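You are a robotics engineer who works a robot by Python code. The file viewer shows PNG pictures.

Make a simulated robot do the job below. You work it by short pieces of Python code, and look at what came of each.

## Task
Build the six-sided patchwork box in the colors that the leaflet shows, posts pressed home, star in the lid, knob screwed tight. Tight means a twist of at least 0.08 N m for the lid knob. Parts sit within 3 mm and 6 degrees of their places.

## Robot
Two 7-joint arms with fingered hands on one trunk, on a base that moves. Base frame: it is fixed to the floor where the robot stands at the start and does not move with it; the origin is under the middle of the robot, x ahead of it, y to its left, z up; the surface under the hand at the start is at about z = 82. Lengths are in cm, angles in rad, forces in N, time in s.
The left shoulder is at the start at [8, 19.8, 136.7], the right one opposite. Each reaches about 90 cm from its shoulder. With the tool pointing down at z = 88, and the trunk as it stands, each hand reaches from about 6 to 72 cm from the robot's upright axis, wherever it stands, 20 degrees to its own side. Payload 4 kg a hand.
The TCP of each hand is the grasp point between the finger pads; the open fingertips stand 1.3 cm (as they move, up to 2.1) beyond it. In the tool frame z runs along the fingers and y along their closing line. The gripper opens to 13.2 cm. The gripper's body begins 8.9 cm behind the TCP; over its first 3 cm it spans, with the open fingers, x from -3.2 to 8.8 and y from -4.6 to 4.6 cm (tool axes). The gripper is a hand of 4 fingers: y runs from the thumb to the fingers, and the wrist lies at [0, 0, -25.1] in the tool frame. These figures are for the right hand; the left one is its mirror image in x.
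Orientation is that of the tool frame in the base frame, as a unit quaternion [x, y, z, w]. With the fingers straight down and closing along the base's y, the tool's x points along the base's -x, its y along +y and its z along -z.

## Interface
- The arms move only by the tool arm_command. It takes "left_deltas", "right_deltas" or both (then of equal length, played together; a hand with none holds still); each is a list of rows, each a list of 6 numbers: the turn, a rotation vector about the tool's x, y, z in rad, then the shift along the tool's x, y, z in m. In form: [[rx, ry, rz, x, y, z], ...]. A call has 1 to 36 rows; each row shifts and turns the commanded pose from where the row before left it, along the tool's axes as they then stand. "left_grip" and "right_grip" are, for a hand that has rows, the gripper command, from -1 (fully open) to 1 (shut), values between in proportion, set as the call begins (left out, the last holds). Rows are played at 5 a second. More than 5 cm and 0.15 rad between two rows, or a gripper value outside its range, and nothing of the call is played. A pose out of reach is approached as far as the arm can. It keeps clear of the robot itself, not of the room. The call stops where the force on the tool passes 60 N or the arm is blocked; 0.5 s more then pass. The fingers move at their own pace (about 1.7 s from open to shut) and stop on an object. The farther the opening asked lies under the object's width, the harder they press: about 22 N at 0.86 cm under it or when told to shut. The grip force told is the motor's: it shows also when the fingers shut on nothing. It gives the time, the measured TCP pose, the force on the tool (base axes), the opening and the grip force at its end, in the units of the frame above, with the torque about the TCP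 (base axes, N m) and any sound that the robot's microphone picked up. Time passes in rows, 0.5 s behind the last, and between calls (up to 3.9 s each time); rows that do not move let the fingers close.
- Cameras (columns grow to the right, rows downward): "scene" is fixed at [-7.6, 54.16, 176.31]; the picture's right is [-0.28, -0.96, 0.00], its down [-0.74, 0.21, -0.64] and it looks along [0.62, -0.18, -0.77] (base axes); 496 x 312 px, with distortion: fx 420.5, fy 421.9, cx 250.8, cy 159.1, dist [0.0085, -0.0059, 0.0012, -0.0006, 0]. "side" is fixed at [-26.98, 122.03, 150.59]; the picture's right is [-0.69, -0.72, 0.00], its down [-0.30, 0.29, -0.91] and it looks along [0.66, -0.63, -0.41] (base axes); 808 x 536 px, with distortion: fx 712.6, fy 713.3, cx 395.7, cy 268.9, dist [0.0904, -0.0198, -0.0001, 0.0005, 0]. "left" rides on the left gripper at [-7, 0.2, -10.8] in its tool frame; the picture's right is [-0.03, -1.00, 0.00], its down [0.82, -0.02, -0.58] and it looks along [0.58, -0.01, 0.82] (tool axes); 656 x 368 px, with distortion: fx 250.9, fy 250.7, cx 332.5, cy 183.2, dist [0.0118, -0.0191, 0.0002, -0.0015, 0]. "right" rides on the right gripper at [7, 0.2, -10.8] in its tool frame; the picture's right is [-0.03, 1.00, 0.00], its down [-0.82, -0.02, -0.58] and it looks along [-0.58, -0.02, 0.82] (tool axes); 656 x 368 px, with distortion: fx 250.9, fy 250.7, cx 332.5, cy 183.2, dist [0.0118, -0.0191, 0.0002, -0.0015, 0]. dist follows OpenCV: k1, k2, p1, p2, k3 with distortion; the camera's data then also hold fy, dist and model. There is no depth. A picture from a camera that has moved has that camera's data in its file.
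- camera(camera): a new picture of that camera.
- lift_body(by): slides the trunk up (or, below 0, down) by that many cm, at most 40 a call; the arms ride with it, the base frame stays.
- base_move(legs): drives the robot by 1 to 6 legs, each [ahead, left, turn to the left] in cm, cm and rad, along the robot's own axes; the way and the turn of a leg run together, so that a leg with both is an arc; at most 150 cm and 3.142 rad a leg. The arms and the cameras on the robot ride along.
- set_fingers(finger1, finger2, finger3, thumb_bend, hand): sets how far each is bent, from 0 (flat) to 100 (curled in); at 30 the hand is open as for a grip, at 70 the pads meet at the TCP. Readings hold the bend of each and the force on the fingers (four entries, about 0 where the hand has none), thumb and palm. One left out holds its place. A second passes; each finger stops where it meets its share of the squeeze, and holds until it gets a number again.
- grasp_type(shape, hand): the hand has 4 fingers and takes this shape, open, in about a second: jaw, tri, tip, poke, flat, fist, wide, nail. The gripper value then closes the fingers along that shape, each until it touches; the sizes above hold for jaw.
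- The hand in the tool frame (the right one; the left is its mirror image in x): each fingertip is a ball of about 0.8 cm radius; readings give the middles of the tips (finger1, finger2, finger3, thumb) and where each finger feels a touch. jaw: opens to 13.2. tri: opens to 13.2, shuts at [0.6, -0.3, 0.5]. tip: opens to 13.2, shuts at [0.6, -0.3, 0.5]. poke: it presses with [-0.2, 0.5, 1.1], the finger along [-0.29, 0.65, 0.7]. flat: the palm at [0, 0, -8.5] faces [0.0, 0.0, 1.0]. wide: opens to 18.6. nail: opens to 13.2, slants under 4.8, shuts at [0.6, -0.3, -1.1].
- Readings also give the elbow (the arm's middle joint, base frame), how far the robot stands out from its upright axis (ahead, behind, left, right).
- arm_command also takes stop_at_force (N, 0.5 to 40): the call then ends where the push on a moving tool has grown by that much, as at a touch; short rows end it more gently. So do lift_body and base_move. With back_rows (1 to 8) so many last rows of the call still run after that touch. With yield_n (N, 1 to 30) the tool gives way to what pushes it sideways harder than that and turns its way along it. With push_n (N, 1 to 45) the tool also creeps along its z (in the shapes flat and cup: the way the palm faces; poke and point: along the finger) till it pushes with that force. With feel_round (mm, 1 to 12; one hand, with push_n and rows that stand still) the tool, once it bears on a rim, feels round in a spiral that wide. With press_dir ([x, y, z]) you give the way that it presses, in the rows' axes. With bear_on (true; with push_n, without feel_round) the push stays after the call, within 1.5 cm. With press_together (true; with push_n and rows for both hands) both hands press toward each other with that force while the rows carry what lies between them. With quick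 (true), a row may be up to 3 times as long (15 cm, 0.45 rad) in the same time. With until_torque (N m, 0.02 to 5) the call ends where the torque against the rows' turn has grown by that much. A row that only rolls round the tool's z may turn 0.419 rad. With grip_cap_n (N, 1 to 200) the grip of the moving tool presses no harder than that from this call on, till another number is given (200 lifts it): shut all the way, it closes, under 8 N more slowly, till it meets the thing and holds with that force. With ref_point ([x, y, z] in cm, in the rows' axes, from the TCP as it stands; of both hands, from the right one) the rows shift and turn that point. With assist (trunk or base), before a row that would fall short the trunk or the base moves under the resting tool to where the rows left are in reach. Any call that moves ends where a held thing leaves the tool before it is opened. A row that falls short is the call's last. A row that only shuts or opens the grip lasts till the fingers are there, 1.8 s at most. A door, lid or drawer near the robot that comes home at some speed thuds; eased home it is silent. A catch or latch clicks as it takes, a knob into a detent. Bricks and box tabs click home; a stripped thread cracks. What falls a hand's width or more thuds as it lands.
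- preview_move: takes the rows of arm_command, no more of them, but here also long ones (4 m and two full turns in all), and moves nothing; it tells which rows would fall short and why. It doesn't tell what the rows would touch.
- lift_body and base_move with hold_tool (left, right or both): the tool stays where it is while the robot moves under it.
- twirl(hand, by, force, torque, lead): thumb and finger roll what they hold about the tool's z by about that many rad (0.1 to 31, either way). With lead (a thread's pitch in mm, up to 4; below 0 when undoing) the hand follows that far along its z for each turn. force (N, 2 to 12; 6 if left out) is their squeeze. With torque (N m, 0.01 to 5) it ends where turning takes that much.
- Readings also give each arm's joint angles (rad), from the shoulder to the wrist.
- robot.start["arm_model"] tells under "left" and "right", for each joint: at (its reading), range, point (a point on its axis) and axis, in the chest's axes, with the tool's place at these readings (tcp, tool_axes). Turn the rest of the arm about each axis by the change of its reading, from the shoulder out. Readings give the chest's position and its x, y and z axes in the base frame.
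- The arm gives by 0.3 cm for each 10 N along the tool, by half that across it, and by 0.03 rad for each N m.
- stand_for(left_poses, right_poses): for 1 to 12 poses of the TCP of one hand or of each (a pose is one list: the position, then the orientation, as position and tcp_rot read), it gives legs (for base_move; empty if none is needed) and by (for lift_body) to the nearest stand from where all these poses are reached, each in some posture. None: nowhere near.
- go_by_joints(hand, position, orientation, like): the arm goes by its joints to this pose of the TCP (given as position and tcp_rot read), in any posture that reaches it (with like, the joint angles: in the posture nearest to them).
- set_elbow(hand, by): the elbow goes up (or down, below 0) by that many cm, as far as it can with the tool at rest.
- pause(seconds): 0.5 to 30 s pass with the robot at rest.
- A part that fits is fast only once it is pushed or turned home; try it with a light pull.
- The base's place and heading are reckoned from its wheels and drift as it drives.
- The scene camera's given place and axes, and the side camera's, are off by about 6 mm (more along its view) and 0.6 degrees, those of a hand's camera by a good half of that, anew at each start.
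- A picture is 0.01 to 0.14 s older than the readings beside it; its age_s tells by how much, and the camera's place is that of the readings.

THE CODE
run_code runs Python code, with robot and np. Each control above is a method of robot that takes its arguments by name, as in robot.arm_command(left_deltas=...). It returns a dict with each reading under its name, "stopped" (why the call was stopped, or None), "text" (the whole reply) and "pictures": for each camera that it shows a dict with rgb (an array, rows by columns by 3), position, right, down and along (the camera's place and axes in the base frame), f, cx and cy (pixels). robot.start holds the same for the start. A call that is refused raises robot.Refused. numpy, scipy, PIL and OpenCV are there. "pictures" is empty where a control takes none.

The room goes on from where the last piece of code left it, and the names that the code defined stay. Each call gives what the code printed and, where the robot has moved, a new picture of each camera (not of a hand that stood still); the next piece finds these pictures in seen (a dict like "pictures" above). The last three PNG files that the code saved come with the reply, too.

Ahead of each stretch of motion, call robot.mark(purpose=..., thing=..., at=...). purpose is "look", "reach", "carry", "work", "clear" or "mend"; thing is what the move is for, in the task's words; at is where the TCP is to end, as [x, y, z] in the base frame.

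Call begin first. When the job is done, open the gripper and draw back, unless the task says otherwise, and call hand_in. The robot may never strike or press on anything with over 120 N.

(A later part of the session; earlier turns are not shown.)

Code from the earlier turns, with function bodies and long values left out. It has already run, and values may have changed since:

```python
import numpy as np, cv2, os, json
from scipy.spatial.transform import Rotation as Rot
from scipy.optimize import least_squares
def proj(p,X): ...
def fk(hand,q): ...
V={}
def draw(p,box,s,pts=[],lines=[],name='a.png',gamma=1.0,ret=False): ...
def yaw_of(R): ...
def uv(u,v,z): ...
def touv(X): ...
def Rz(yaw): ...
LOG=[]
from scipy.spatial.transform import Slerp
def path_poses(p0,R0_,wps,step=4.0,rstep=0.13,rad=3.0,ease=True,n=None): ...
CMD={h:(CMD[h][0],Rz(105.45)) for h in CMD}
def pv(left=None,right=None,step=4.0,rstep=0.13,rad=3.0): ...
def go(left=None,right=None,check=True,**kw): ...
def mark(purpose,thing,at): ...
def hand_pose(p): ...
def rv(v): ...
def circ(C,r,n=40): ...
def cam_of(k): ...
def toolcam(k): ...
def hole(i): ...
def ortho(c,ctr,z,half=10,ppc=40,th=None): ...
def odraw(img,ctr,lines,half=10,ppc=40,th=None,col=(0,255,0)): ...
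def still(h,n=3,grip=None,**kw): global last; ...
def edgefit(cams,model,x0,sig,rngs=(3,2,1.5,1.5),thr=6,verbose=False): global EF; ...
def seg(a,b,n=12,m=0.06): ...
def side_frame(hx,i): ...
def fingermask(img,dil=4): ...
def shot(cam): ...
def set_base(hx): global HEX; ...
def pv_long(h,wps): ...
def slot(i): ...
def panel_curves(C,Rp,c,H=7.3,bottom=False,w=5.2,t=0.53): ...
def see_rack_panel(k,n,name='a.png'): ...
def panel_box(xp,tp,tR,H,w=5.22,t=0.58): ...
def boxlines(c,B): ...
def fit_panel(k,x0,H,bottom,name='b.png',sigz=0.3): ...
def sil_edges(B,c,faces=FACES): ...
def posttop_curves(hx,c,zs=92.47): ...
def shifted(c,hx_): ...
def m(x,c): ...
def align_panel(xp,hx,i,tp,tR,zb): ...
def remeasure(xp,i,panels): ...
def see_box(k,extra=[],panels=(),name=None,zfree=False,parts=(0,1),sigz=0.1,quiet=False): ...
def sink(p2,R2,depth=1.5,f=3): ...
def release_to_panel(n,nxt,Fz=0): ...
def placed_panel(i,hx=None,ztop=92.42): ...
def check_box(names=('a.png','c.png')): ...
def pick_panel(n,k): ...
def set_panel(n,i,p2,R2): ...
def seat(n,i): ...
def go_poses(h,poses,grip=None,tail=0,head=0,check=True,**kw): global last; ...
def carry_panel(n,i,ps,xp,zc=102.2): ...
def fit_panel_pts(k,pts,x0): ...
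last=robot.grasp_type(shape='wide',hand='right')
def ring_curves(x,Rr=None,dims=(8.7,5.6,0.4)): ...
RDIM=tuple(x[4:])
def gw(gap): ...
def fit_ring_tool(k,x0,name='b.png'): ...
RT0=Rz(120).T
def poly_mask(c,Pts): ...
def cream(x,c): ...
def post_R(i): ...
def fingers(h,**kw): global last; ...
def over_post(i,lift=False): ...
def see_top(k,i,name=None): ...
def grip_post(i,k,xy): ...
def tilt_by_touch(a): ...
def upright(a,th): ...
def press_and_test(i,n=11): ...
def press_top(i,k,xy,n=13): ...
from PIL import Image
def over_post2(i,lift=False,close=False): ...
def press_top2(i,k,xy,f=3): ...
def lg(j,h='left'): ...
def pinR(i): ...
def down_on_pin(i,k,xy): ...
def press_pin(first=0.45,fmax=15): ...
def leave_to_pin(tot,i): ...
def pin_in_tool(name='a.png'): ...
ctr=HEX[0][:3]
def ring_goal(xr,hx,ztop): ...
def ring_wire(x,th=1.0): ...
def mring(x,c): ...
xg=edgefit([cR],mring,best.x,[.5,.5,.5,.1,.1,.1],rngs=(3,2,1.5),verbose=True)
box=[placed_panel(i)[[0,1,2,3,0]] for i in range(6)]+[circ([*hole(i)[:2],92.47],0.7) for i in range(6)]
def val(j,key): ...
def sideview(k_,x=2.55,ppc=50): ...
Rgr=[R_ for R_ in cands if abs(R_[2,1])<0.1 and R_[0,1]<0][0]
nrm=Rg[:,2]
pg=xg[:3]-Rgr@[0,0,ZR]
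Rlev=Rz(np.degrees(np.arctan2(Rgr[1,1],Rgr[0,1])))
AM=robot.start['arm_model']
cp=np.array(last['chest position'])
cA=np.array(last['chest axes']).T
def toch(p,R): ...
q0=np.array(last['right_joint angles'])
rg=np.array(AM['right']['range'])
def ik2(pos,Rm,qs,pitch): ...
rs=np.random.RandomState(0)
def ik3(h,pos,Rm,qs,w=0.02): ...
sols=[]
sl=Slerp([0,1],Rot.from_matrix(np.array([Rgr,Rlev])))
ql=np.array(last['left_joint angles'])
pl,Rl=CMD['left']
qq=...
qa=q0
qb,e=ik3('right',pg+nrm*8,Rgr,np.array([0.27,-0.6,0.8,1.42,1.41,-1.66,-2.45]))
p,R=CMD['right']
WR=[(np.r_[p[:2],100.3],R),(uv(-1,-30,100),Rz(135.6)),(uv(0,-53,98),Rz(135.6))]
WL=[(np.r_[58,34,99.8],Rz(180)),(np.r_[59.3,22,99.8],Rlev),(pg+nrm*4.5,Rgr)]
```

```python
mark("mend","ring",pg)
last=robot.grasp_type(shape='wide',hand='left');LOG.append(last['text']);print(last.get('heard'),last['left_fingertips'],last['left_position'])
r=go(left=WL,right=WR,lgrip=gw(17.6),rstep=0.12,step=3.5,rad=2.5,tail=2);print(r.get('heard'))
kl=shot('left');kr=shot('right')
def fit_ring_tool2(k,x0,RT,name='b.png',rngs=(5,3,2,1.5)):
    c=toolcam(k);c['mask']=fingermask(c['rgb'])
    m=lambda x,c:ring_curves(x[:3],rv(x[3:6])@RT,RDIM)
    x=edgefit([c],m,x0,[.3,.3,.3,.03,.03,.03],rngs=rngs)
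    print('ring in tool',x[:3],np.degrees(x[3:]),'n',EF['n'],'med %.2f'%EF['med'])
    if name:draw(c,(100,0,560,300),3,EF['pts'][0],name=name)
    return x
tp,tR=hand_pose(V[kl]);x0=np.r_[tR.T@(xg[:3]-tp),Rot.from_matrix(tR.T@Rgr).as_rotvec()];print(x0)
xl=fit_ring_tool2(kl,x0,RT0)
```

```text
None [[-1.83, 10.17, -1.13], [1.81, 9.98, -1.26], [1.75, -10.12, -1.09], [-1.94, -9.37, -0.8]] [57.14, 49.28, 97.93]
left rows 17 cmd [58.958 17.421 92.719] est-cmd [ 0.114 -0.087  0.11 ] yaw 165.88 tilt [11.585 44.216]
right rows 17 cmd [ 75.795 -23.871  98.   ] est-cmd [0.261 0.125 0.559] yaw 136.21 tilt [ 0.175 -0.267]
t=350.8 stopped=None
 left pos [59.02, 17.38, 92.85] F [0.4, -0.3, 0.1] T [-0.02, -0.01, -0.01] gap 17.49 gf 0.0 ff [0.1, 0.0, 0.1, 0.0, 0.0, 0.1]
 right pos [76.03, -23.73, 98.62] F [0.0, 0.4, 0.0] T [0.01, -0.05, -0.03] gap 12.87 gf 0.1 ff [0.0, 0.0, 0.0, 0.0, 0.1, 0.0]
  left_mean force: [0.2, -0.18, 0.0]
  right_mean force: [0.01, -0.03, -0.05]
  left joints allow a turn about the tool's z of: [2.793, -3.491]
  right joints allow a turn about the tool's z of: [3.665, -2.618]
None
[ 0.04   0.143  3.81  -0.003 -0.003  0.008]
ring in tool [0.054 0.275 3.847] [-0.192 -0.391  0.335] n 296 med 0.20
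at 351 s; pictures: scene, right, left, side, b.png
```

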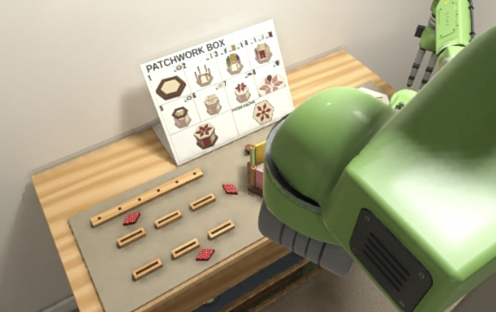

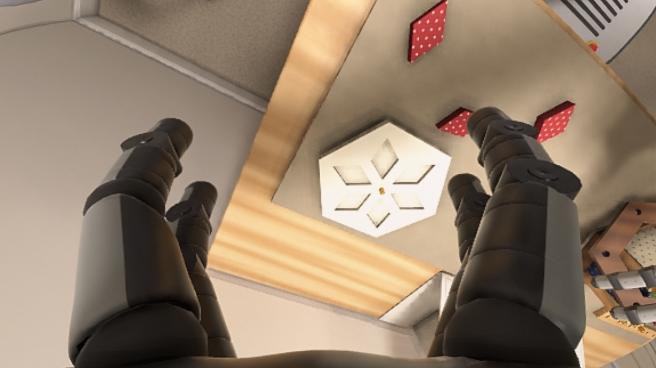

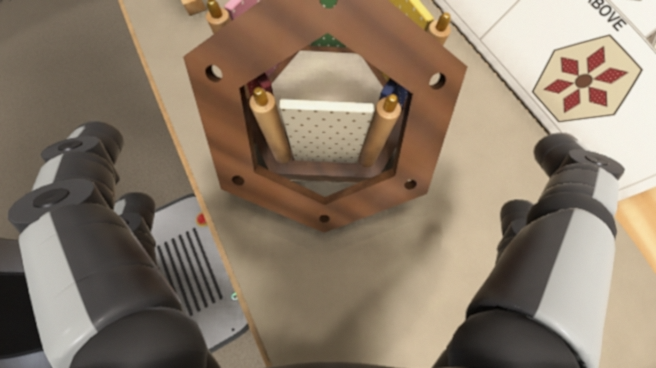

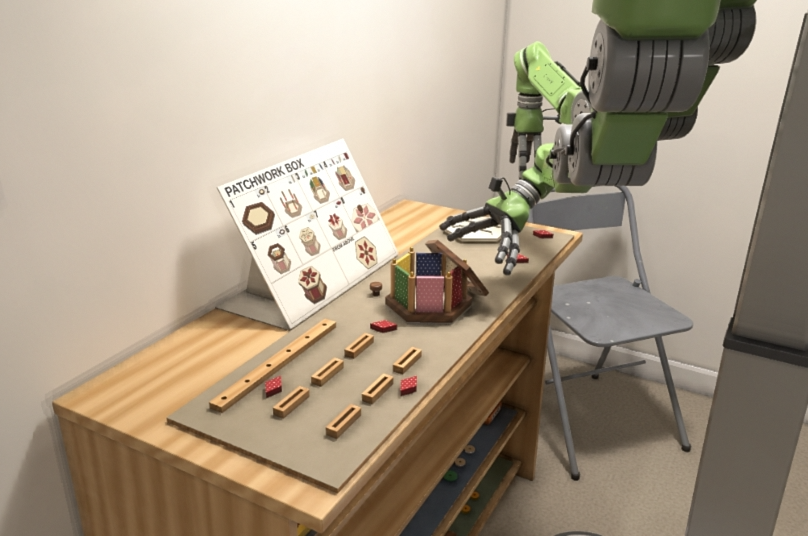

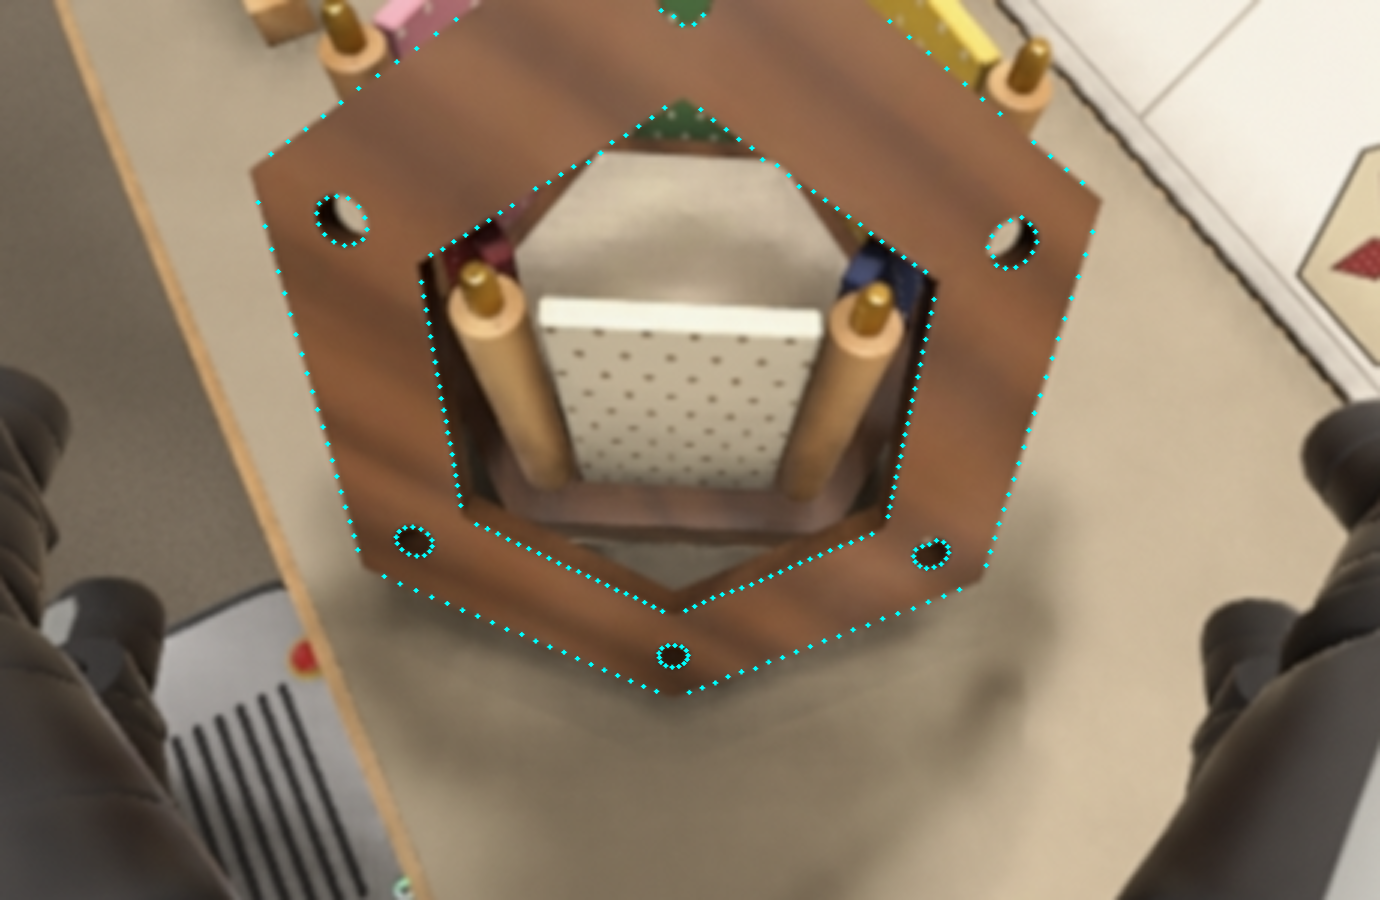

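```python
KLID=kr
p,R=CMD['left'];R2=R@rv(xl[3:6]);g=p+R@xl[:3]-R2@[0,0,-0.85]
mark("mend","ring",g)
r=go(left=[(g,R2)],lgrip=gw(16.4),step=1.0,stop_at_force=3,quiet=True);lg(len(LOG)-1)
assert not r['stopped']
kl=shot('left');xl=fit_ring_tool2(kl,[0,0,-0.85,0,0,0],RT0,name=None)
assert np.abs(xl[:2]).max()<0.25 and abs(xl[2]+0.85)<0.25
r=still('left',4,grip=gw(13),grip_cap_n=10);lg(len(LOG)-1);print(r['left_fingertips'],r['left_finger_gap'])
kl=shot('left');xl=fit_ring_tool2(kl,xl,RT0)
```

```text
188 time_s: 353.1 | position: [59.62, 20.97, 89.95] | contact_force: [0.4, -0.5, 0.0] | torque: [0.0, -0.01, 0.03] | bend: [15.0, 14.0, 15.0, 6.0] | finger forces: [0.0, 0.0, 0.1, 0.1, 0.1, 0.1]
ring in tool [ 0.055 -0.079 -0.866] [-0.19  -0.23  -0.147] n 280 med 0.19
189 time_s: 354.6 | position: [59.64, 21.06, 90.06] | contact_force: [-1.8, 0.1, 2.8] | mean force: [-0.52, -0.12, 1.39] | torque: [-0.03, 0.0, -0.01] | bend: [24.0, 24.0, 23.0, 18.0] | finger forces: [9.8, 9.0, 10.9, 0.0, 7.2, 0.1] | touch: [[-1.78, 7.41, -0.63], [1.8, 7.46, -0.58], [1.8, -7.57, -0.6], [-1.86, -7.52, -0.58]]
[[-1.8, 7.96, 0.17], [1.77, 8.16, 0.08], [1.84, -8.23, 0.17], [-1.9, -8.08, -0.03]] 14.81
ring in tool [ 0.018 -0.098 -0.748] [-0.184 -0.321  0.021] n 264 med 0.23
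at 355 s; pictures: scene, left, side, b.png
```

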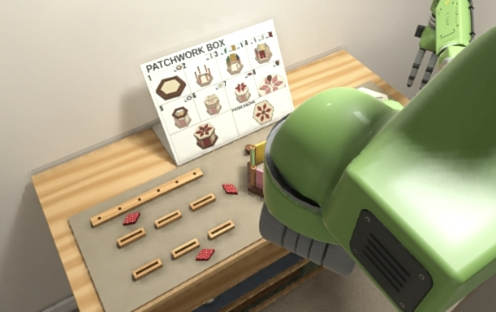

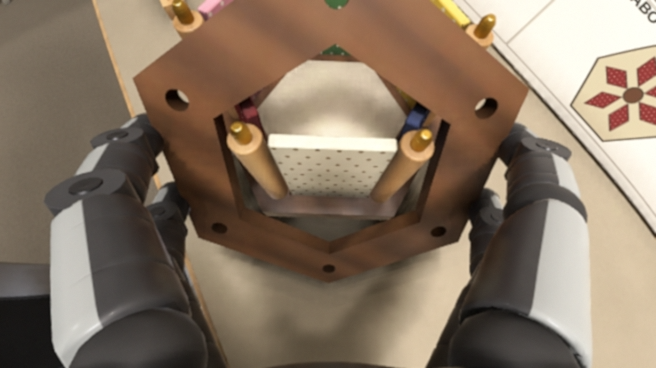

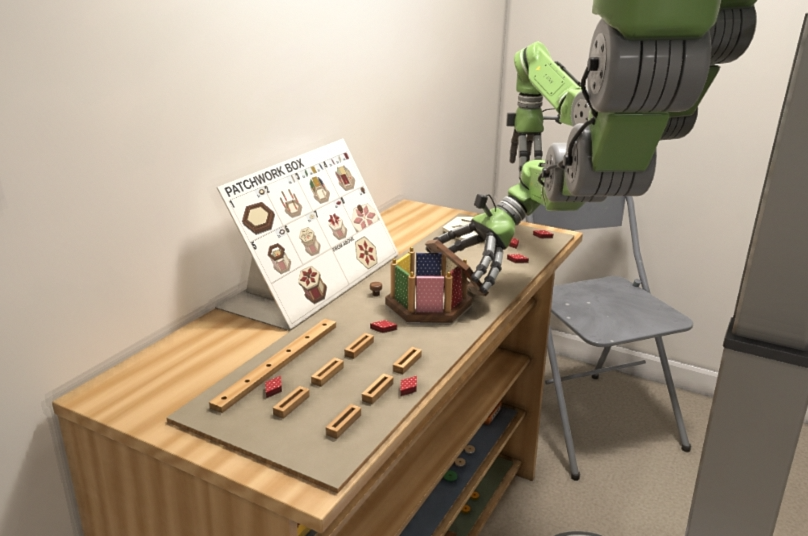

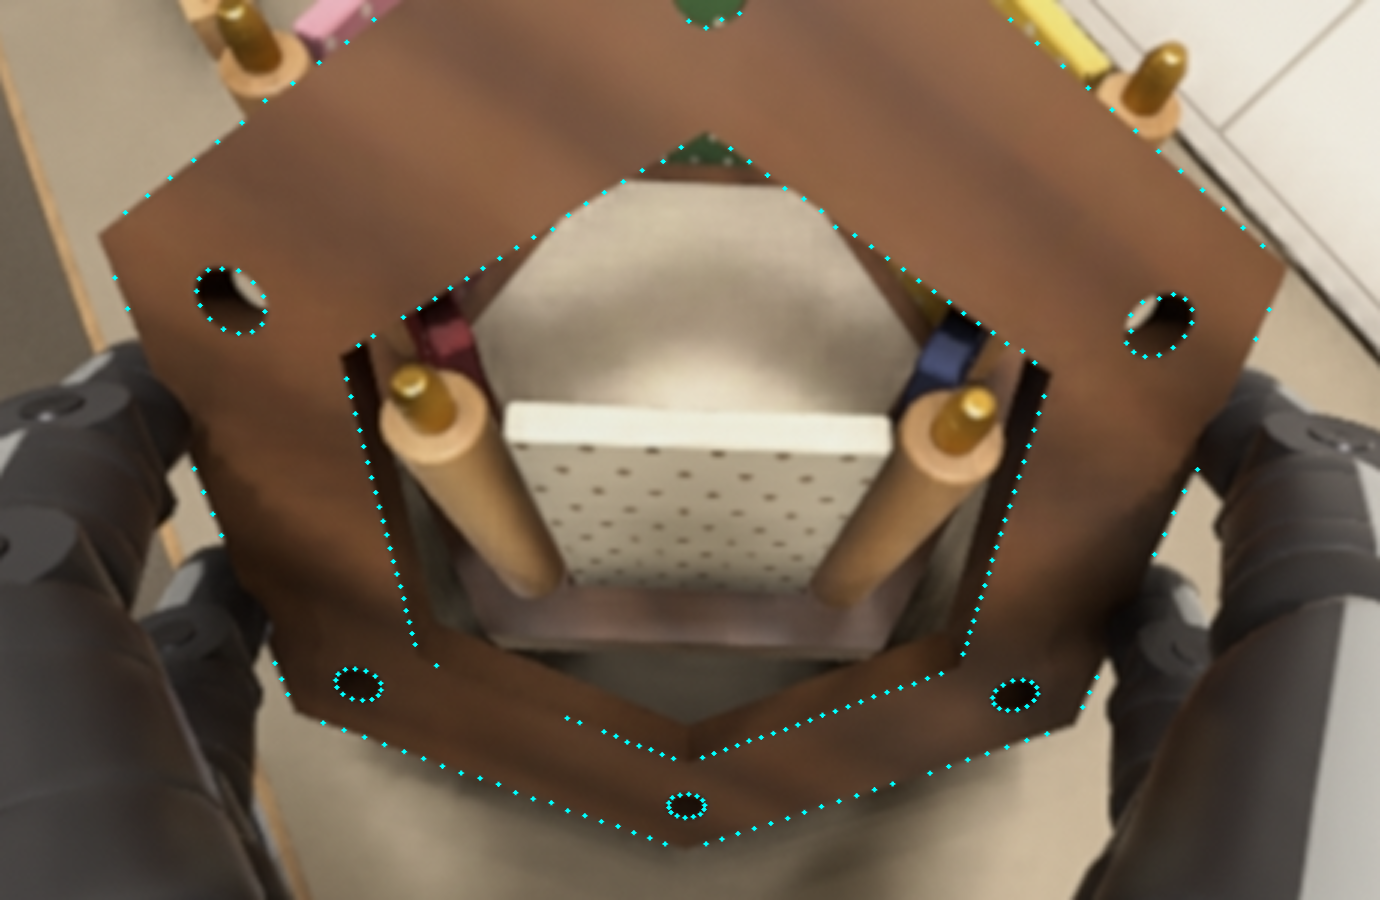

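```python
def box_pts():
    P=[]
    for i in range(6):
        for z in np.arange(88,92.6,0.4): P.append(circ([*hole(i)[:2],min(z+0.07,92.47)],0.7,13))
        for z in (93.0,93.5): P.append(circ([*hole(i)[:2],z],0.35,9))
        B=placed_panel(i)
        if i in(0,2): B=B-0.5*side_frame(HEX[0],i)[2]
        P+= [seg(B[0],B[3],14,0),seg(B[1],B[2],14,0)]
    return np.vstack(P)
BP=box_pts()
NH=np.array([[np.cos(a),np.sin(a)] for a in np.arange(6)*np.pi/3])
def ring_sd(C,Rm,P):
    L=(P-C)@Rm;ap=(L[:,:2]@NH.T).max(1)
    dr=np.maximum(ap-7.43,4.85-ap);dz=np.maximum(L[:,2],-1.0-L[:,2])
    return np.where((dr>0)&(dz>0),np.hypot(dr,dz),np.maximum(dr,dz))
p,R=CMD['left'];Rt=rv(xl[3:6])@RT0
nh=nrm*[1,1,0];nh/=np.linalg.norm(nh)
sl=Slerp([0,1],Rot.from_matrix(np.array([R,Rlev])))
WL=[(p+[0,0,1.6]+0.4*nh,R),(np.r_[p[:2],94.2]+0.5*nh,sl(0.4).as_matrix()),(np.r_[p[:2],96.0]+0.3*nh,Rlev)]
for p_,R_ in [(p,R)]+path_poses(p,R,WL,0.8,0.08,1.0):
    print(np.round(p_,1),'%.2f'%ring_sd(p_+R_@xl[:3],R_@Rt,BP).min(),end=' | ')
print(pv(WL,None,0.8,0.08,1.0))
```

```text
[59.6 21.1 89.9] -0.11 | [59.6 21.  90.3] 0.22 | [59.6 20.8 91. ] 0.63 | [59.5 20.7 91.6] 0.63 | [59.5 20.7 92.3] 0.64 | [59.5 20.7 92.9] 0.71 | [59.5 20.6 93.4] 0.95 | [59.5 20.6 93.7] 1.02 | [59.5 20.6 94.1] 1.11 | [59.5 20.7 94.4] 1.27 | [59.5 20.7 94.8] 1.49 | [59.5 20.7 95.1] 1.73 | [59.5 20.7 95.4] 1.93 | [59.5 20.8 95.6] 2.14 | [59.5 20.8 95.9] 2.35 | [59.5 20.8 96. ] 2.44 | (15, 'every row is in reach\nleft fingertips at the last pose, as now bent (base frame): [[52.3, 24.4, 95.9], [51.3, 20.9, 95.9], [67.1, 16.9, 96.0], [67.9, 20.5, 96.1]]')
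at 355 s; pictures: scene, side
```

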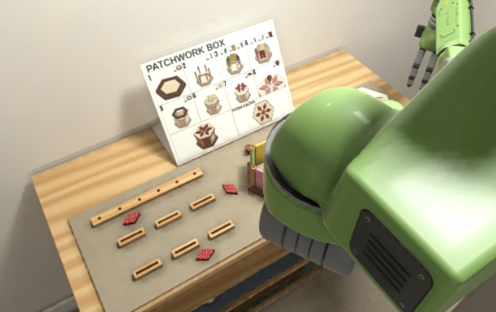

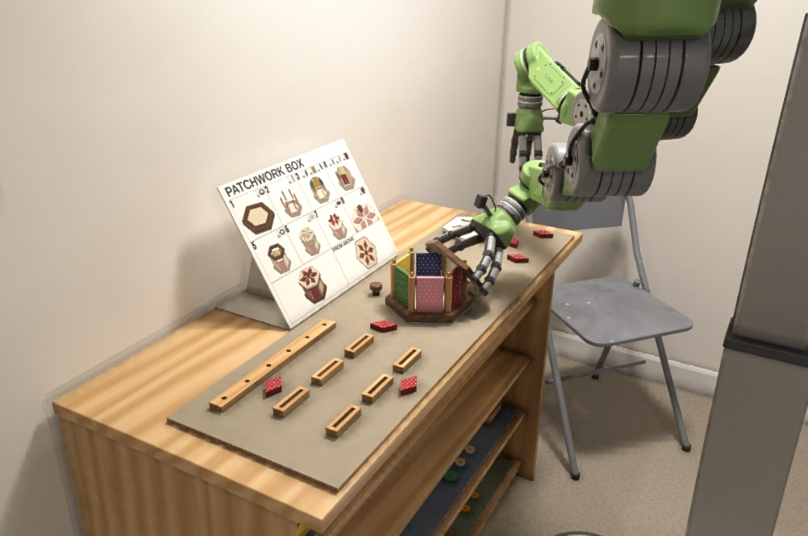

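```python
def ring_goal(xr,hx,ztop,psi):
    Rt=rv(xr[3:6])@RT0
    best=min((abs((yaw_of(rv([0,0,hx[3]+j*np.pi/3])@Rt.T)-psi+180)%360-180),j) for j in range(6))[1]
    R=rv([0,0,hx[3]+best*np.pi/3])@Rt.T
    return np.r_[hx[:2],ztop]-R@xr[:3],R
gp,gR=ring_goal(xl,HEX[0],96.3,195)
mark("mend","ring",gp)
poses=path_poses(p,R,WL,0.8,0.08,1.0)[:-1]
poses+=path_poses(*poses[-1],[(gp,gR)],1.2,0.09,1.0)
r=go_poses('left',poses,tail=2,grip_cap_n=10);lg(len(LOG)-1)
kl=shot('left');xl=fit_ring_tool2(kl,xl,RT0,name=None)
ks_=shot('side');cS=cam_of(ks_);cL=cam_of(kl);q=proj(cS,np.r_[HEX[0][:2],89])[0]
draw(cS,(q[0]-60,q[1]-55,q[0]+80,q[1]+55),9,[],[proj(cS,l) for l in box],name='a.png',gamma=0.8)
draw(cL,(190,0,480,240),4,[],[proj(cL,l) for l in box],name='b.png',gamma=0.8)
```

```text
190 time_s: 360.1 | position: [61.3, 27.0, 95.53] | contact_force: [-0.2, 0.1, -0.8] | mean force: [0.09, -0.11, -0.8] | torque: [0.02, 0.01, 0.0] | bend: [24.0, 23.0, 24.0, 18.0] | finger forces: [10.5, 8.2, 11.5, 0.1, 7.1, 0.0] | touch: [[-1.78, 7.43, -0.64], [1.87, 7.55, -0.56], [1.81, -7.43, -0.56], [-1.79, -7.54, -0.47]]
ring in tool [ 0.028 -0.027 -0.72 ] [-0.402 -0.445  0.05 ] n 266 med 0.26
at 360 s; pictures: scene, left, side, a.png, b.png
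```

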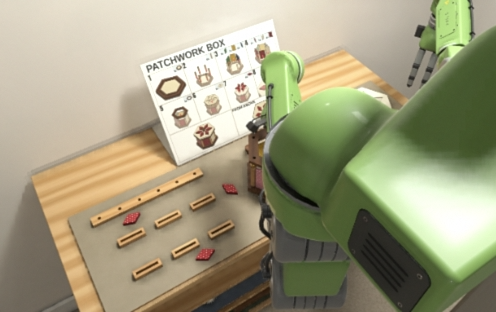

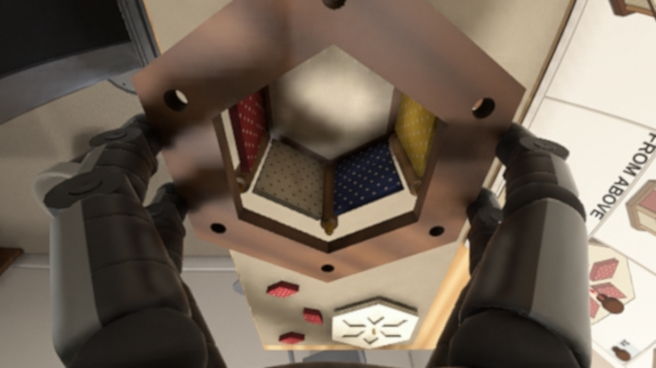

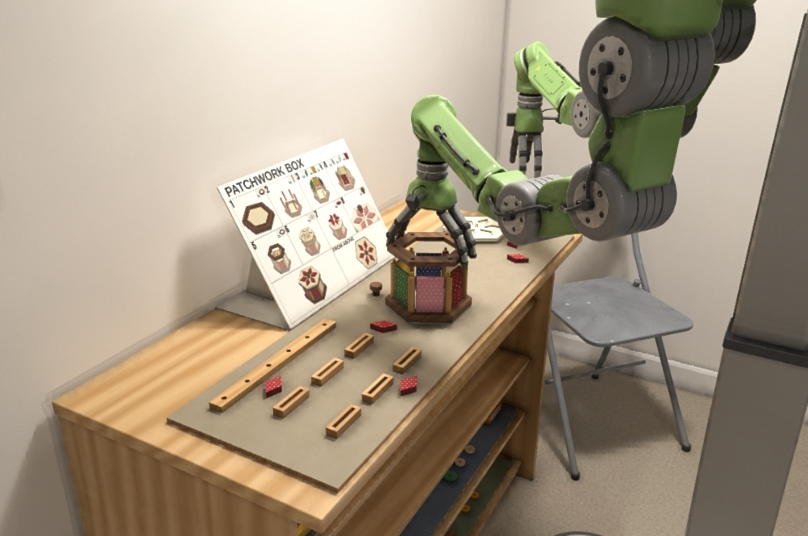

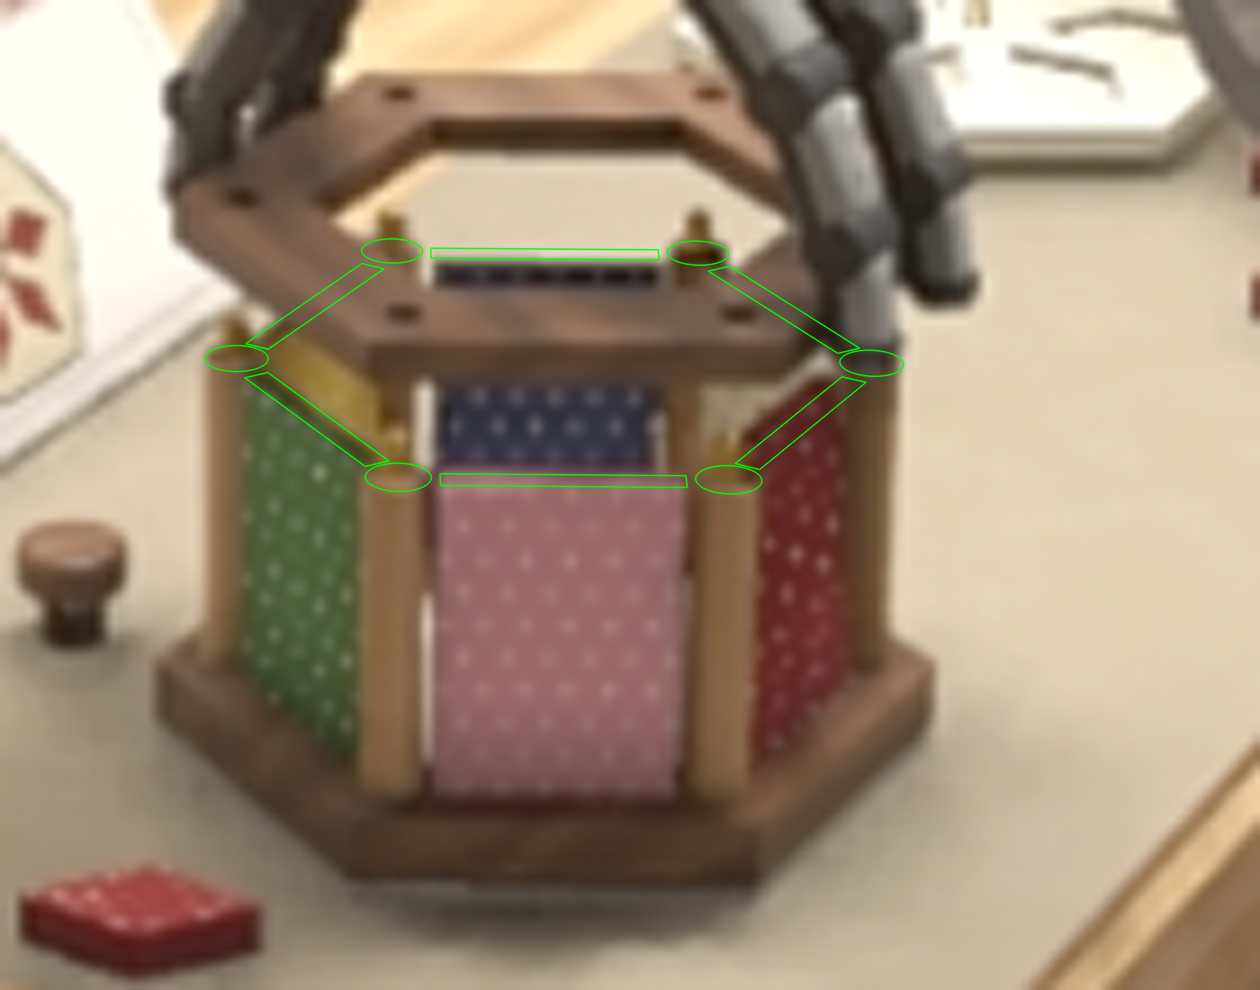

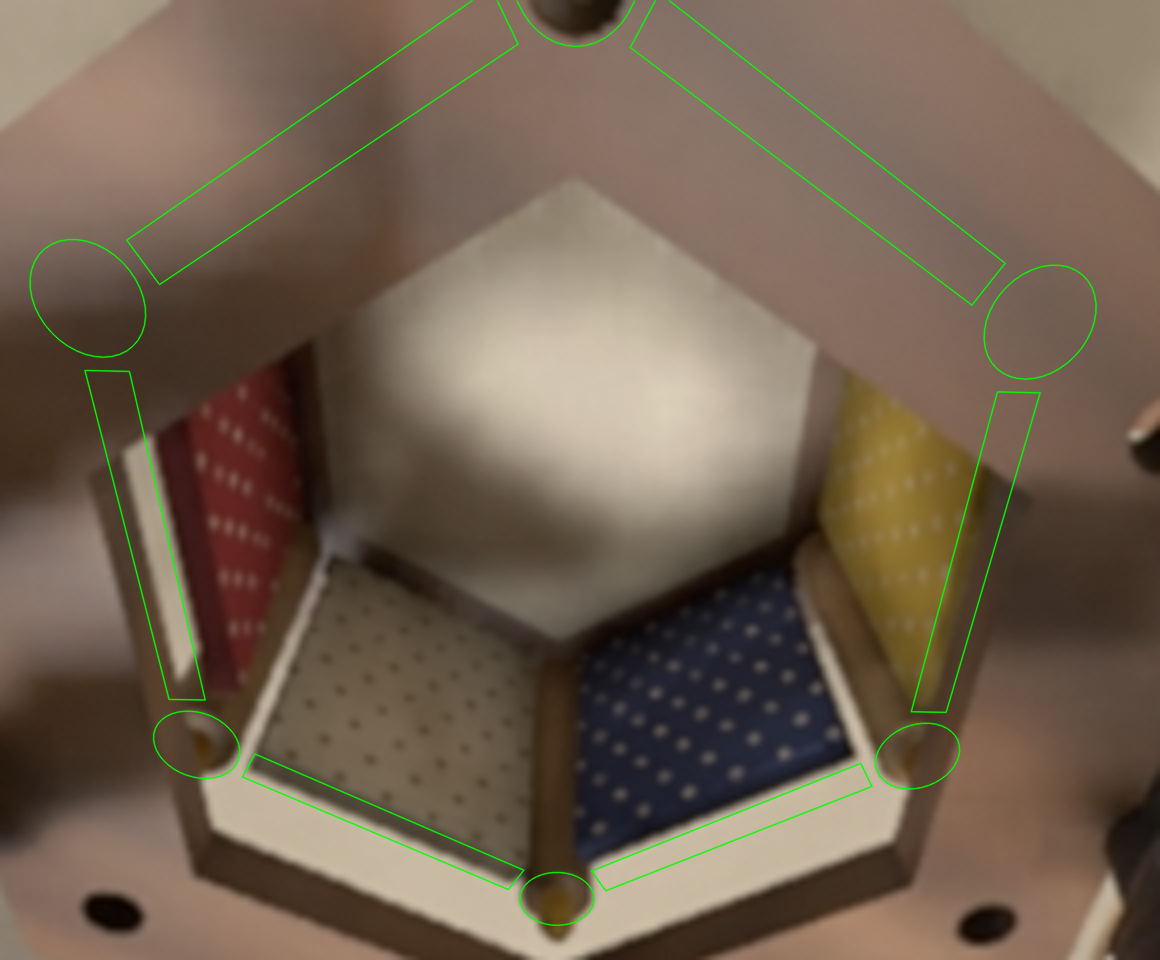

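```python
m0,t0,n0=side_frame(HEX[0],0);a0=np.degrees(np.arctan2(n0[1],n0[0]))%180;print(a0)
pL,RL=CMD['left'];pR,RR=CMD['right']
mark("mend","blue panel",np.r_[m0[:2],92.6])
r=go(left=[(uv(0,27,95.6),RL)],right=[(np.r_[m0[:2]+[1.5,-5],97.0],Rz(a0)),(np.r_[m0[:2],95.0],Rz(a0))],rgrip=gw(3.0),grip_cap_n=10,step=3.2,rad=2,tail=2)
print(r['right_fingertips'],r.get('left_touch'),r.get('heard'))
def topview(cam,name='a.png',ppc=50):
    k=shot(cam);c=cam_of(k);im=ortho(c,ctr,92.45,half=8.5,ppc=ppc)
    odraw(im,ctr,box,half=8.5,ppc=ppc);Image.fromarray(im).save(name);print(touv(hand_pose(V[k])[0]));return k
k=topview('right');print(touv(m0))
```

```text
135.02437635030208
left rows 17 cmd [54.281 53.182 95.6  ] est-cmd [ 0.071 -0.149 -0.071] yaw 194.87 tilt [ 0.432 -0.427]
right rows 17 cmd [65.656 22.831 95.   ] est-cmd [-0.014  0.132  0.064] yaw 135.71 tilt [ 0.39 -0.58]
t=365.0 stopped=None
 left pos [54.28, 53.01, 95.58] F [0.3, -0.8, -1.0] T [-0.04, -0.01, -0.01] gap 14.81 gf 10.1 ff [11.4, 7.4, 11.5, 0.0, 7.7, 0.0]
 right pos [65.61, 23.03, 95.04] F [0.6, -0.5, -0.3] T [0.0, 0.0, -0.01] gap 3.04 gf 0.1 ff [0.0, 0.0, 0.1, 0.0, 0.0, 0.0]
  left_mean force: [-0.05, 0.11, -0.72]
  left_touch: [[-1.77, 7.51, -0.56], [1.79, 7.34, -0.63], [1.79, -7.56, -0.44], [-1.82, -7.54, -0.49]]
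  right_mean force: [-0.07, 0.22, -0.12]
  left joints allow a turn about the tool's z of: [2.094, -4.363]
  right joints allow a turn about the tool's z of: [2.967, -3.491]
[[1.72, 2.32, 0.5], [-1.75, 2.39, 0.47], [-1.78, -2.27, 0.5], [1.83, -2.28, 0.44]] [[-1.77, 7.51, -0.56], [1.79, 7.34, -0.63], [1.79, -7.56, -0.44], [-1.82, -7.54, -0.49]] None
[ 2.816 -5.16  95.064]
[ 2.793 -5.292 85.076]
at 365 s; pictures: scene, right, left, side, a.png
```

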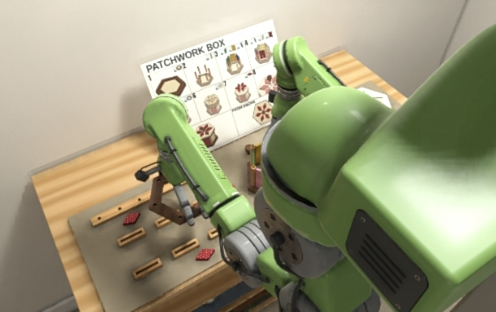

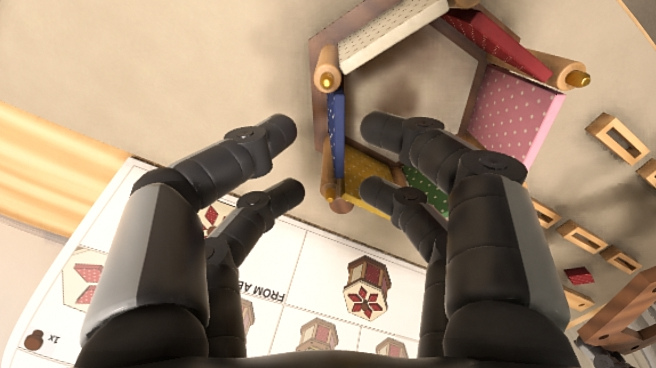

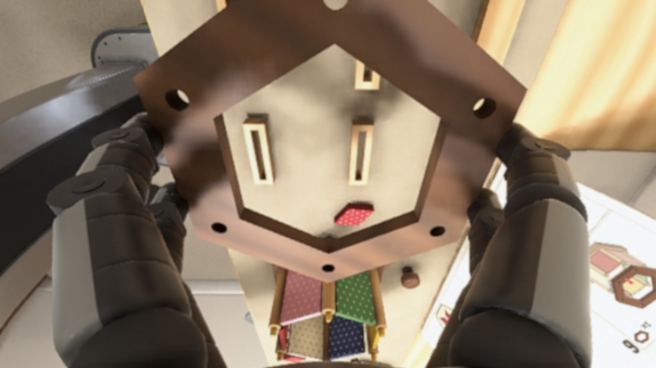

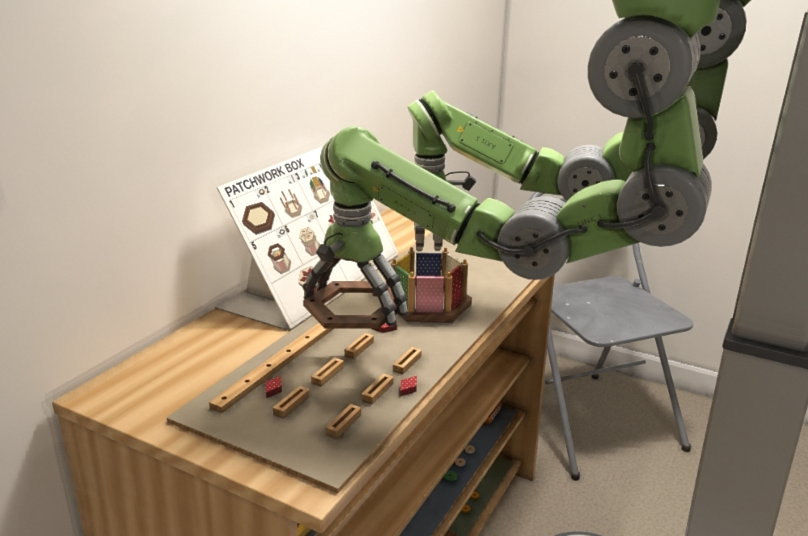

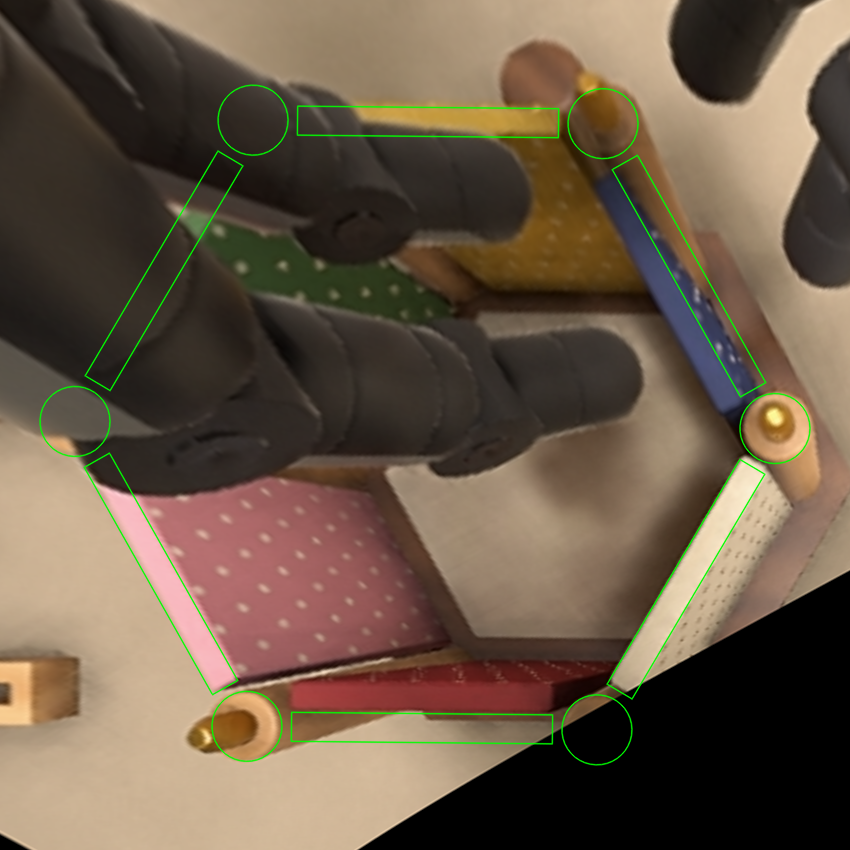

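```python
def right_panel(i,k):
    m_,t_,n_=side_frame(HEX[0],i);p,R=CMD['right'];tp,tR=hand_pose(V[k])
    a=np.degrees(np.arctan2(n_[1],n_[0]));dy=(a-yaw_of(tR)+90)%180-90
    g=np.r_[p[:2]+(m_[:2]-tp[:2]),p[2]+92.65-tp[2]];R2=rv([0,0,np.radians(dy)])@R
    r=go(right=[(g,R2)],step=0.6,ease=False,stop_at_force=3,quiet=True,grip_cap_n=3);lg(len(LOG)-1,'right')
    assert not r['stopped']
    r=still('right',4,grip=gw(0.5),grip_cap_n=3);lg(len(LOG)-1,'right');print(r['right_fingertips'],r['left_finger forces'])
right_panel(0,k);k=topview('right')
```

```text
192 time_s: 366.5 | position: [65.62, 22.7, 92.78] | contact_force: [0.2, -0.9, -0.7] | torque: [-0.02, 0.03, -0.02] | bend: [61.0, 61.0, 61.0, 61.0] | finger forces: [0.1, 0.0, 0.0, 0.0, 0.0, 0.1]
193 time_s: 368.4 | position: [65.6, 22.69, 92.79] | contact_force: [-0.4, 0.5, 1.2] | mean force: [-0.06, 0.12, 0.17] | torque: [0.0, -0.01, -0.02] | bend: [69.0, 69.0, 69.0, 68.0] | finger forces: [1.1, 1.7, 1.7, 0.1, 1.0, 0.1] | touch: [[1.78, 0.34, 0.51], [-1.72, 0.26, 0.62], [-1.82, -0.24, 0.51], [1.79, -0.3, 0.5]]
[[1.79, 1.01, 0.46], [-1.78, 1.07, 0.56], [-1.74, -1.03, 0.55], [1.76, -0.91, 0.45]] [11.6, 6.7, 10.6, 0.1, 7.7, 0.0]
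[ 2.684 -5.472 92.811]
at 368 s; pictures: scene, right, side, a.png
```

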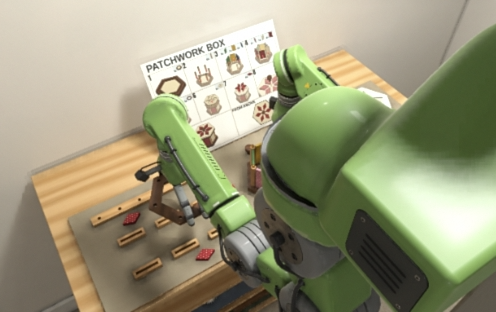

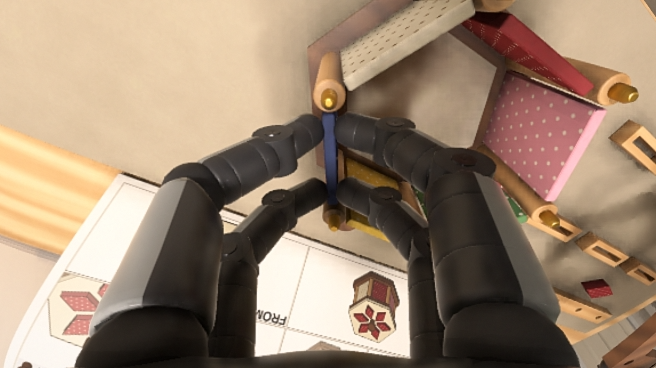

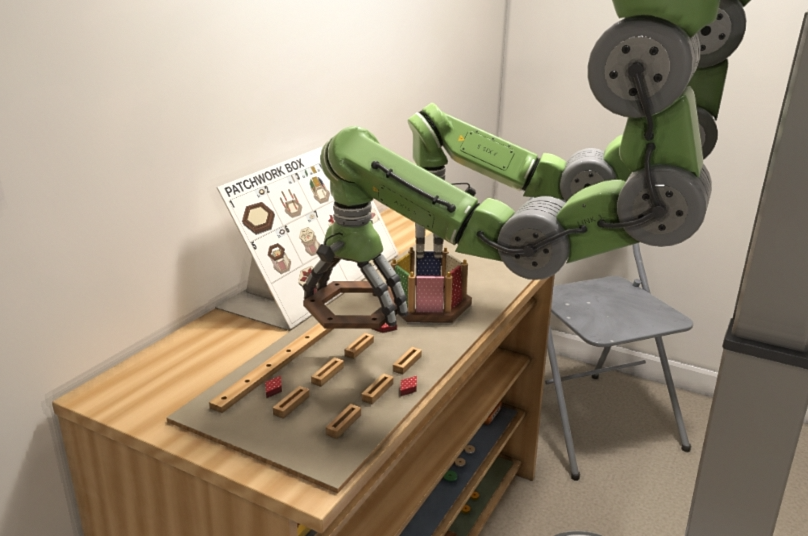

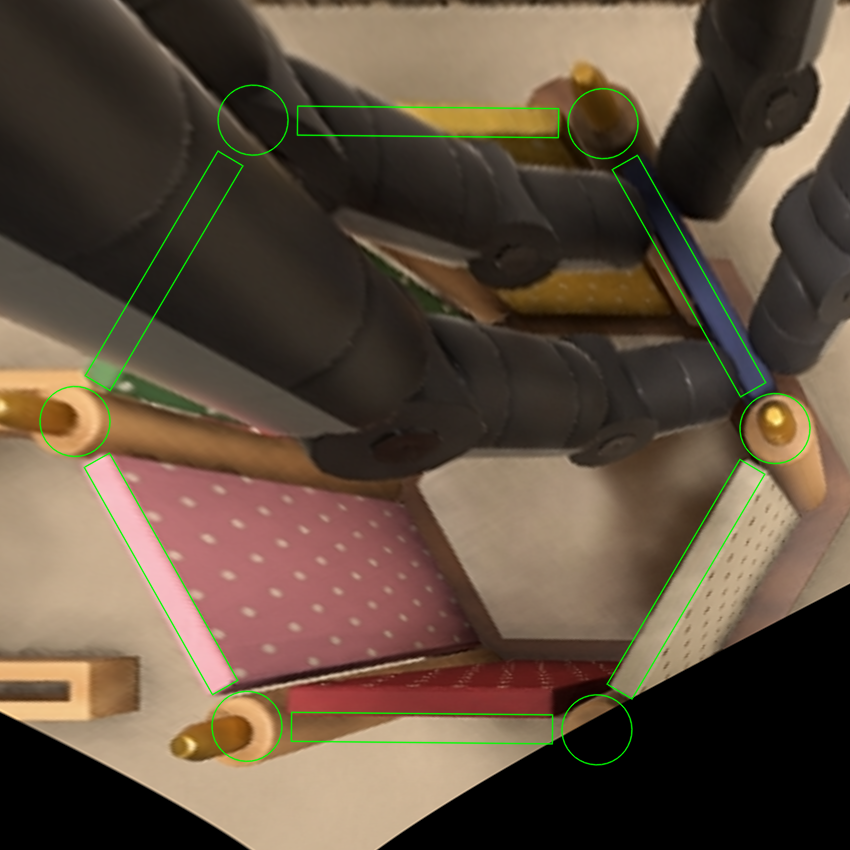

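```python
m2,t2,n2=side_frame(HEX[0],2);a2=np.degrees(np.arctan2(n2[1],n2[0]))%360;print(a2)
p,R=CMD['right'];mark("mend","red panel",np.r_[m2[:2],92.6])
r=go(right=[(np.r_[p[:2],96.0],R),(np.r_[m2[:2],96.2],Rz(a2)),(np.r_[m2[:2],95.0],Rz(a2))],rgrip=gw(3.0),head=3,step=3,rad=0.8,tail=2,grip_cap_n=10)
print(r.get('heard'));k=topview('right');print(touv(m2))
```

```text
195.02437635030208
right rows 11 cmd [55.512 25.544 95.   ] est-cmd [ 0.029 -0.07   0.044] yaw 195.35 tilt [ 0.135 -0.267]
t=372.8 stopped=None
 right pos [55.51, 25.48, 95.04] F [0.4, 0.5, -0.1] T [0.02, -0.04, 0.0] gap 2.92 gf 0.0 ff [0.0, 0.0, 0.0, 0.0, 0.1, 0.0]
  left_mean force: [-0.07, -0.26, -0.56]
  left_touch: [[-1.77, 7.42, -0.58], [1.86, 7.37, -0.57], [1.83, -7.51, -0.5], [-1.69, -7.5, -0.46]]
  right_mean force: [0.2, -0.28, -0.09]
  right joints allow a turn about the tool's z of: [3.84, -2.618]
None
[-6.237 -0.026 95.044]
[-6.247  0.049 85.076]
at 373 s; pictures: scene, right, side, a.png
```

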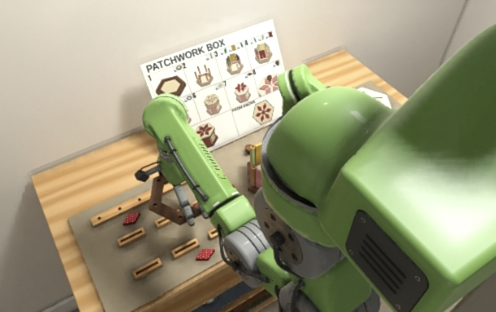

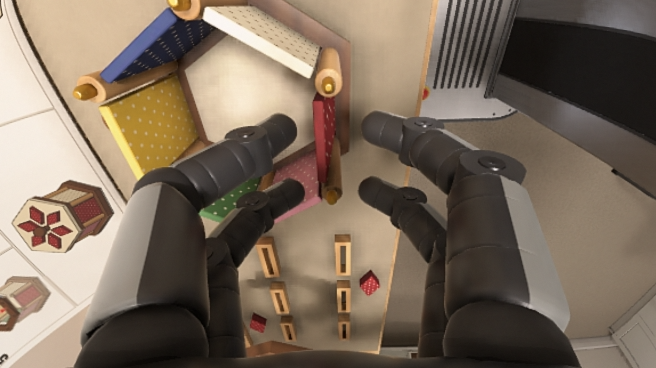

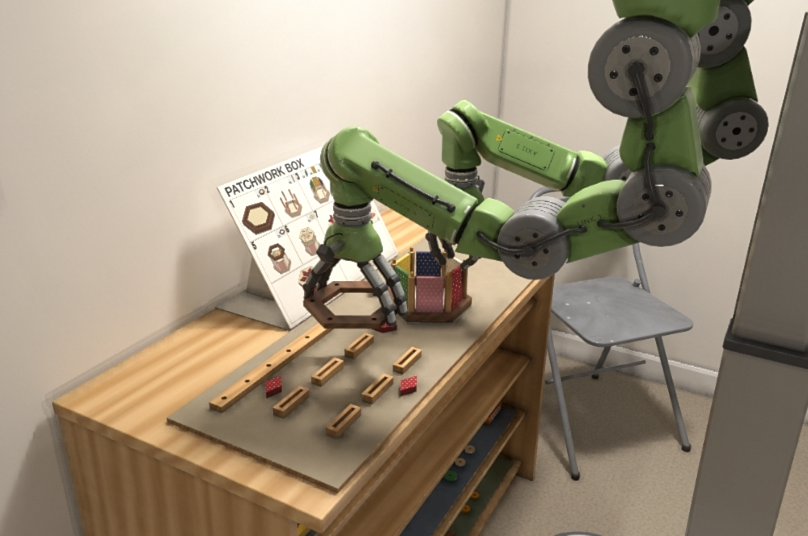

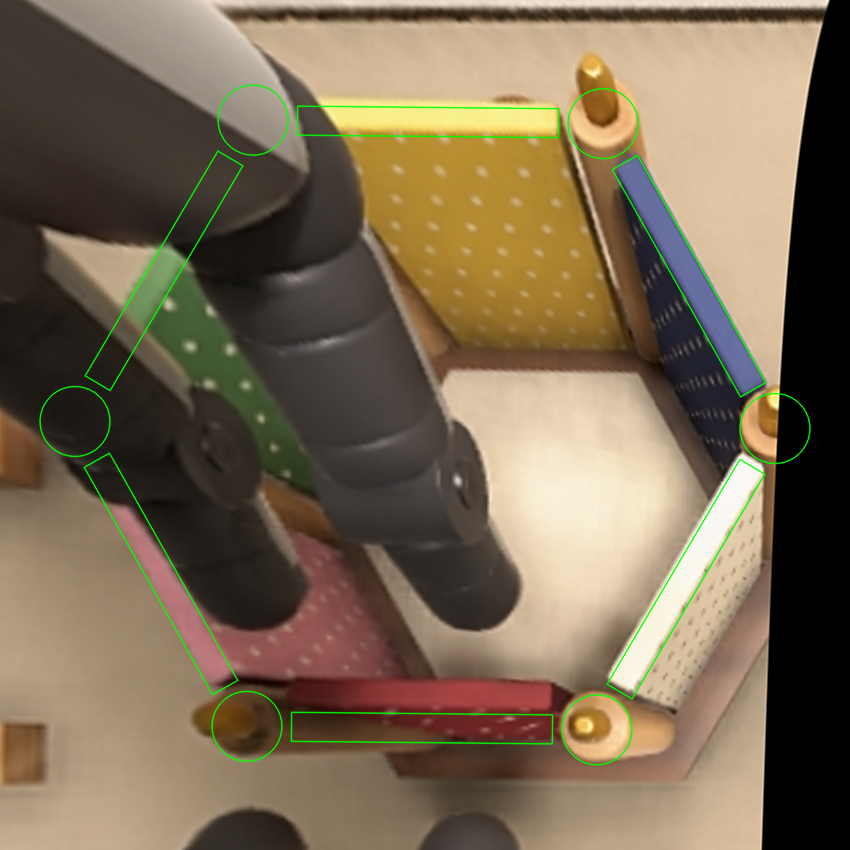

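```python
right_panel(2,k);k=topview('right','b.png')
p,R=CMD['right'];mark("clear","red panel",np.r_[p[:2],96.0])
r=go(right=[(np.r_[p[:2],96.2],R)],rgrip=gw(3.0),head=3,step=2,grip_cap_n=10,quiet=True);print(r.get('heard'))
k=topview('right')
```

```text
195 time_s: 374.2 | position: [55.45, 25.69, 92.61] | contact_force: [0.8, 0.1, 0.3] | torque: [0.01, -0.02, 0.0] | bend: [61.0, 61.0, 61.0, 61.0] | finger forces: [0.1, 0.0, 0.0, 0.0, 0.0, 0.1]
196 time_s: 375.9 | position: [55.41, 25.7, 92.73] | contact_force: [-0.3, 0.0, 0.0] | mean force: [-0.3, -0.01, 0.0] | torque: [-0.01, 0.0, -0.02] | bend: [69.0, 69.0, 69.0, 69.0] | finger forces: [1.8, 1.3, 1.3, 0.0, 2.0, 0.0] | touch: [[1.87, 0.32, 0.47], [-1.79, 0.27, 0.44], [-1.95, -0.28, 0.35], [1.76, -0.34, 0.5]]
[[1.79, 1.02, 0.45], [-1.77, 1.06, 0.39], [-1.77, -1.01, 0.4], [1.8, -0.87, 0.53]] [11.6, 6.7, 10.7, 0.0, 7.5, 0.1]
[-6.276  0.13  92.65 ]
None
[-6.351  0.087 96.187]
at 378 s; pictures: scene, right, side, b.png, a.png
```

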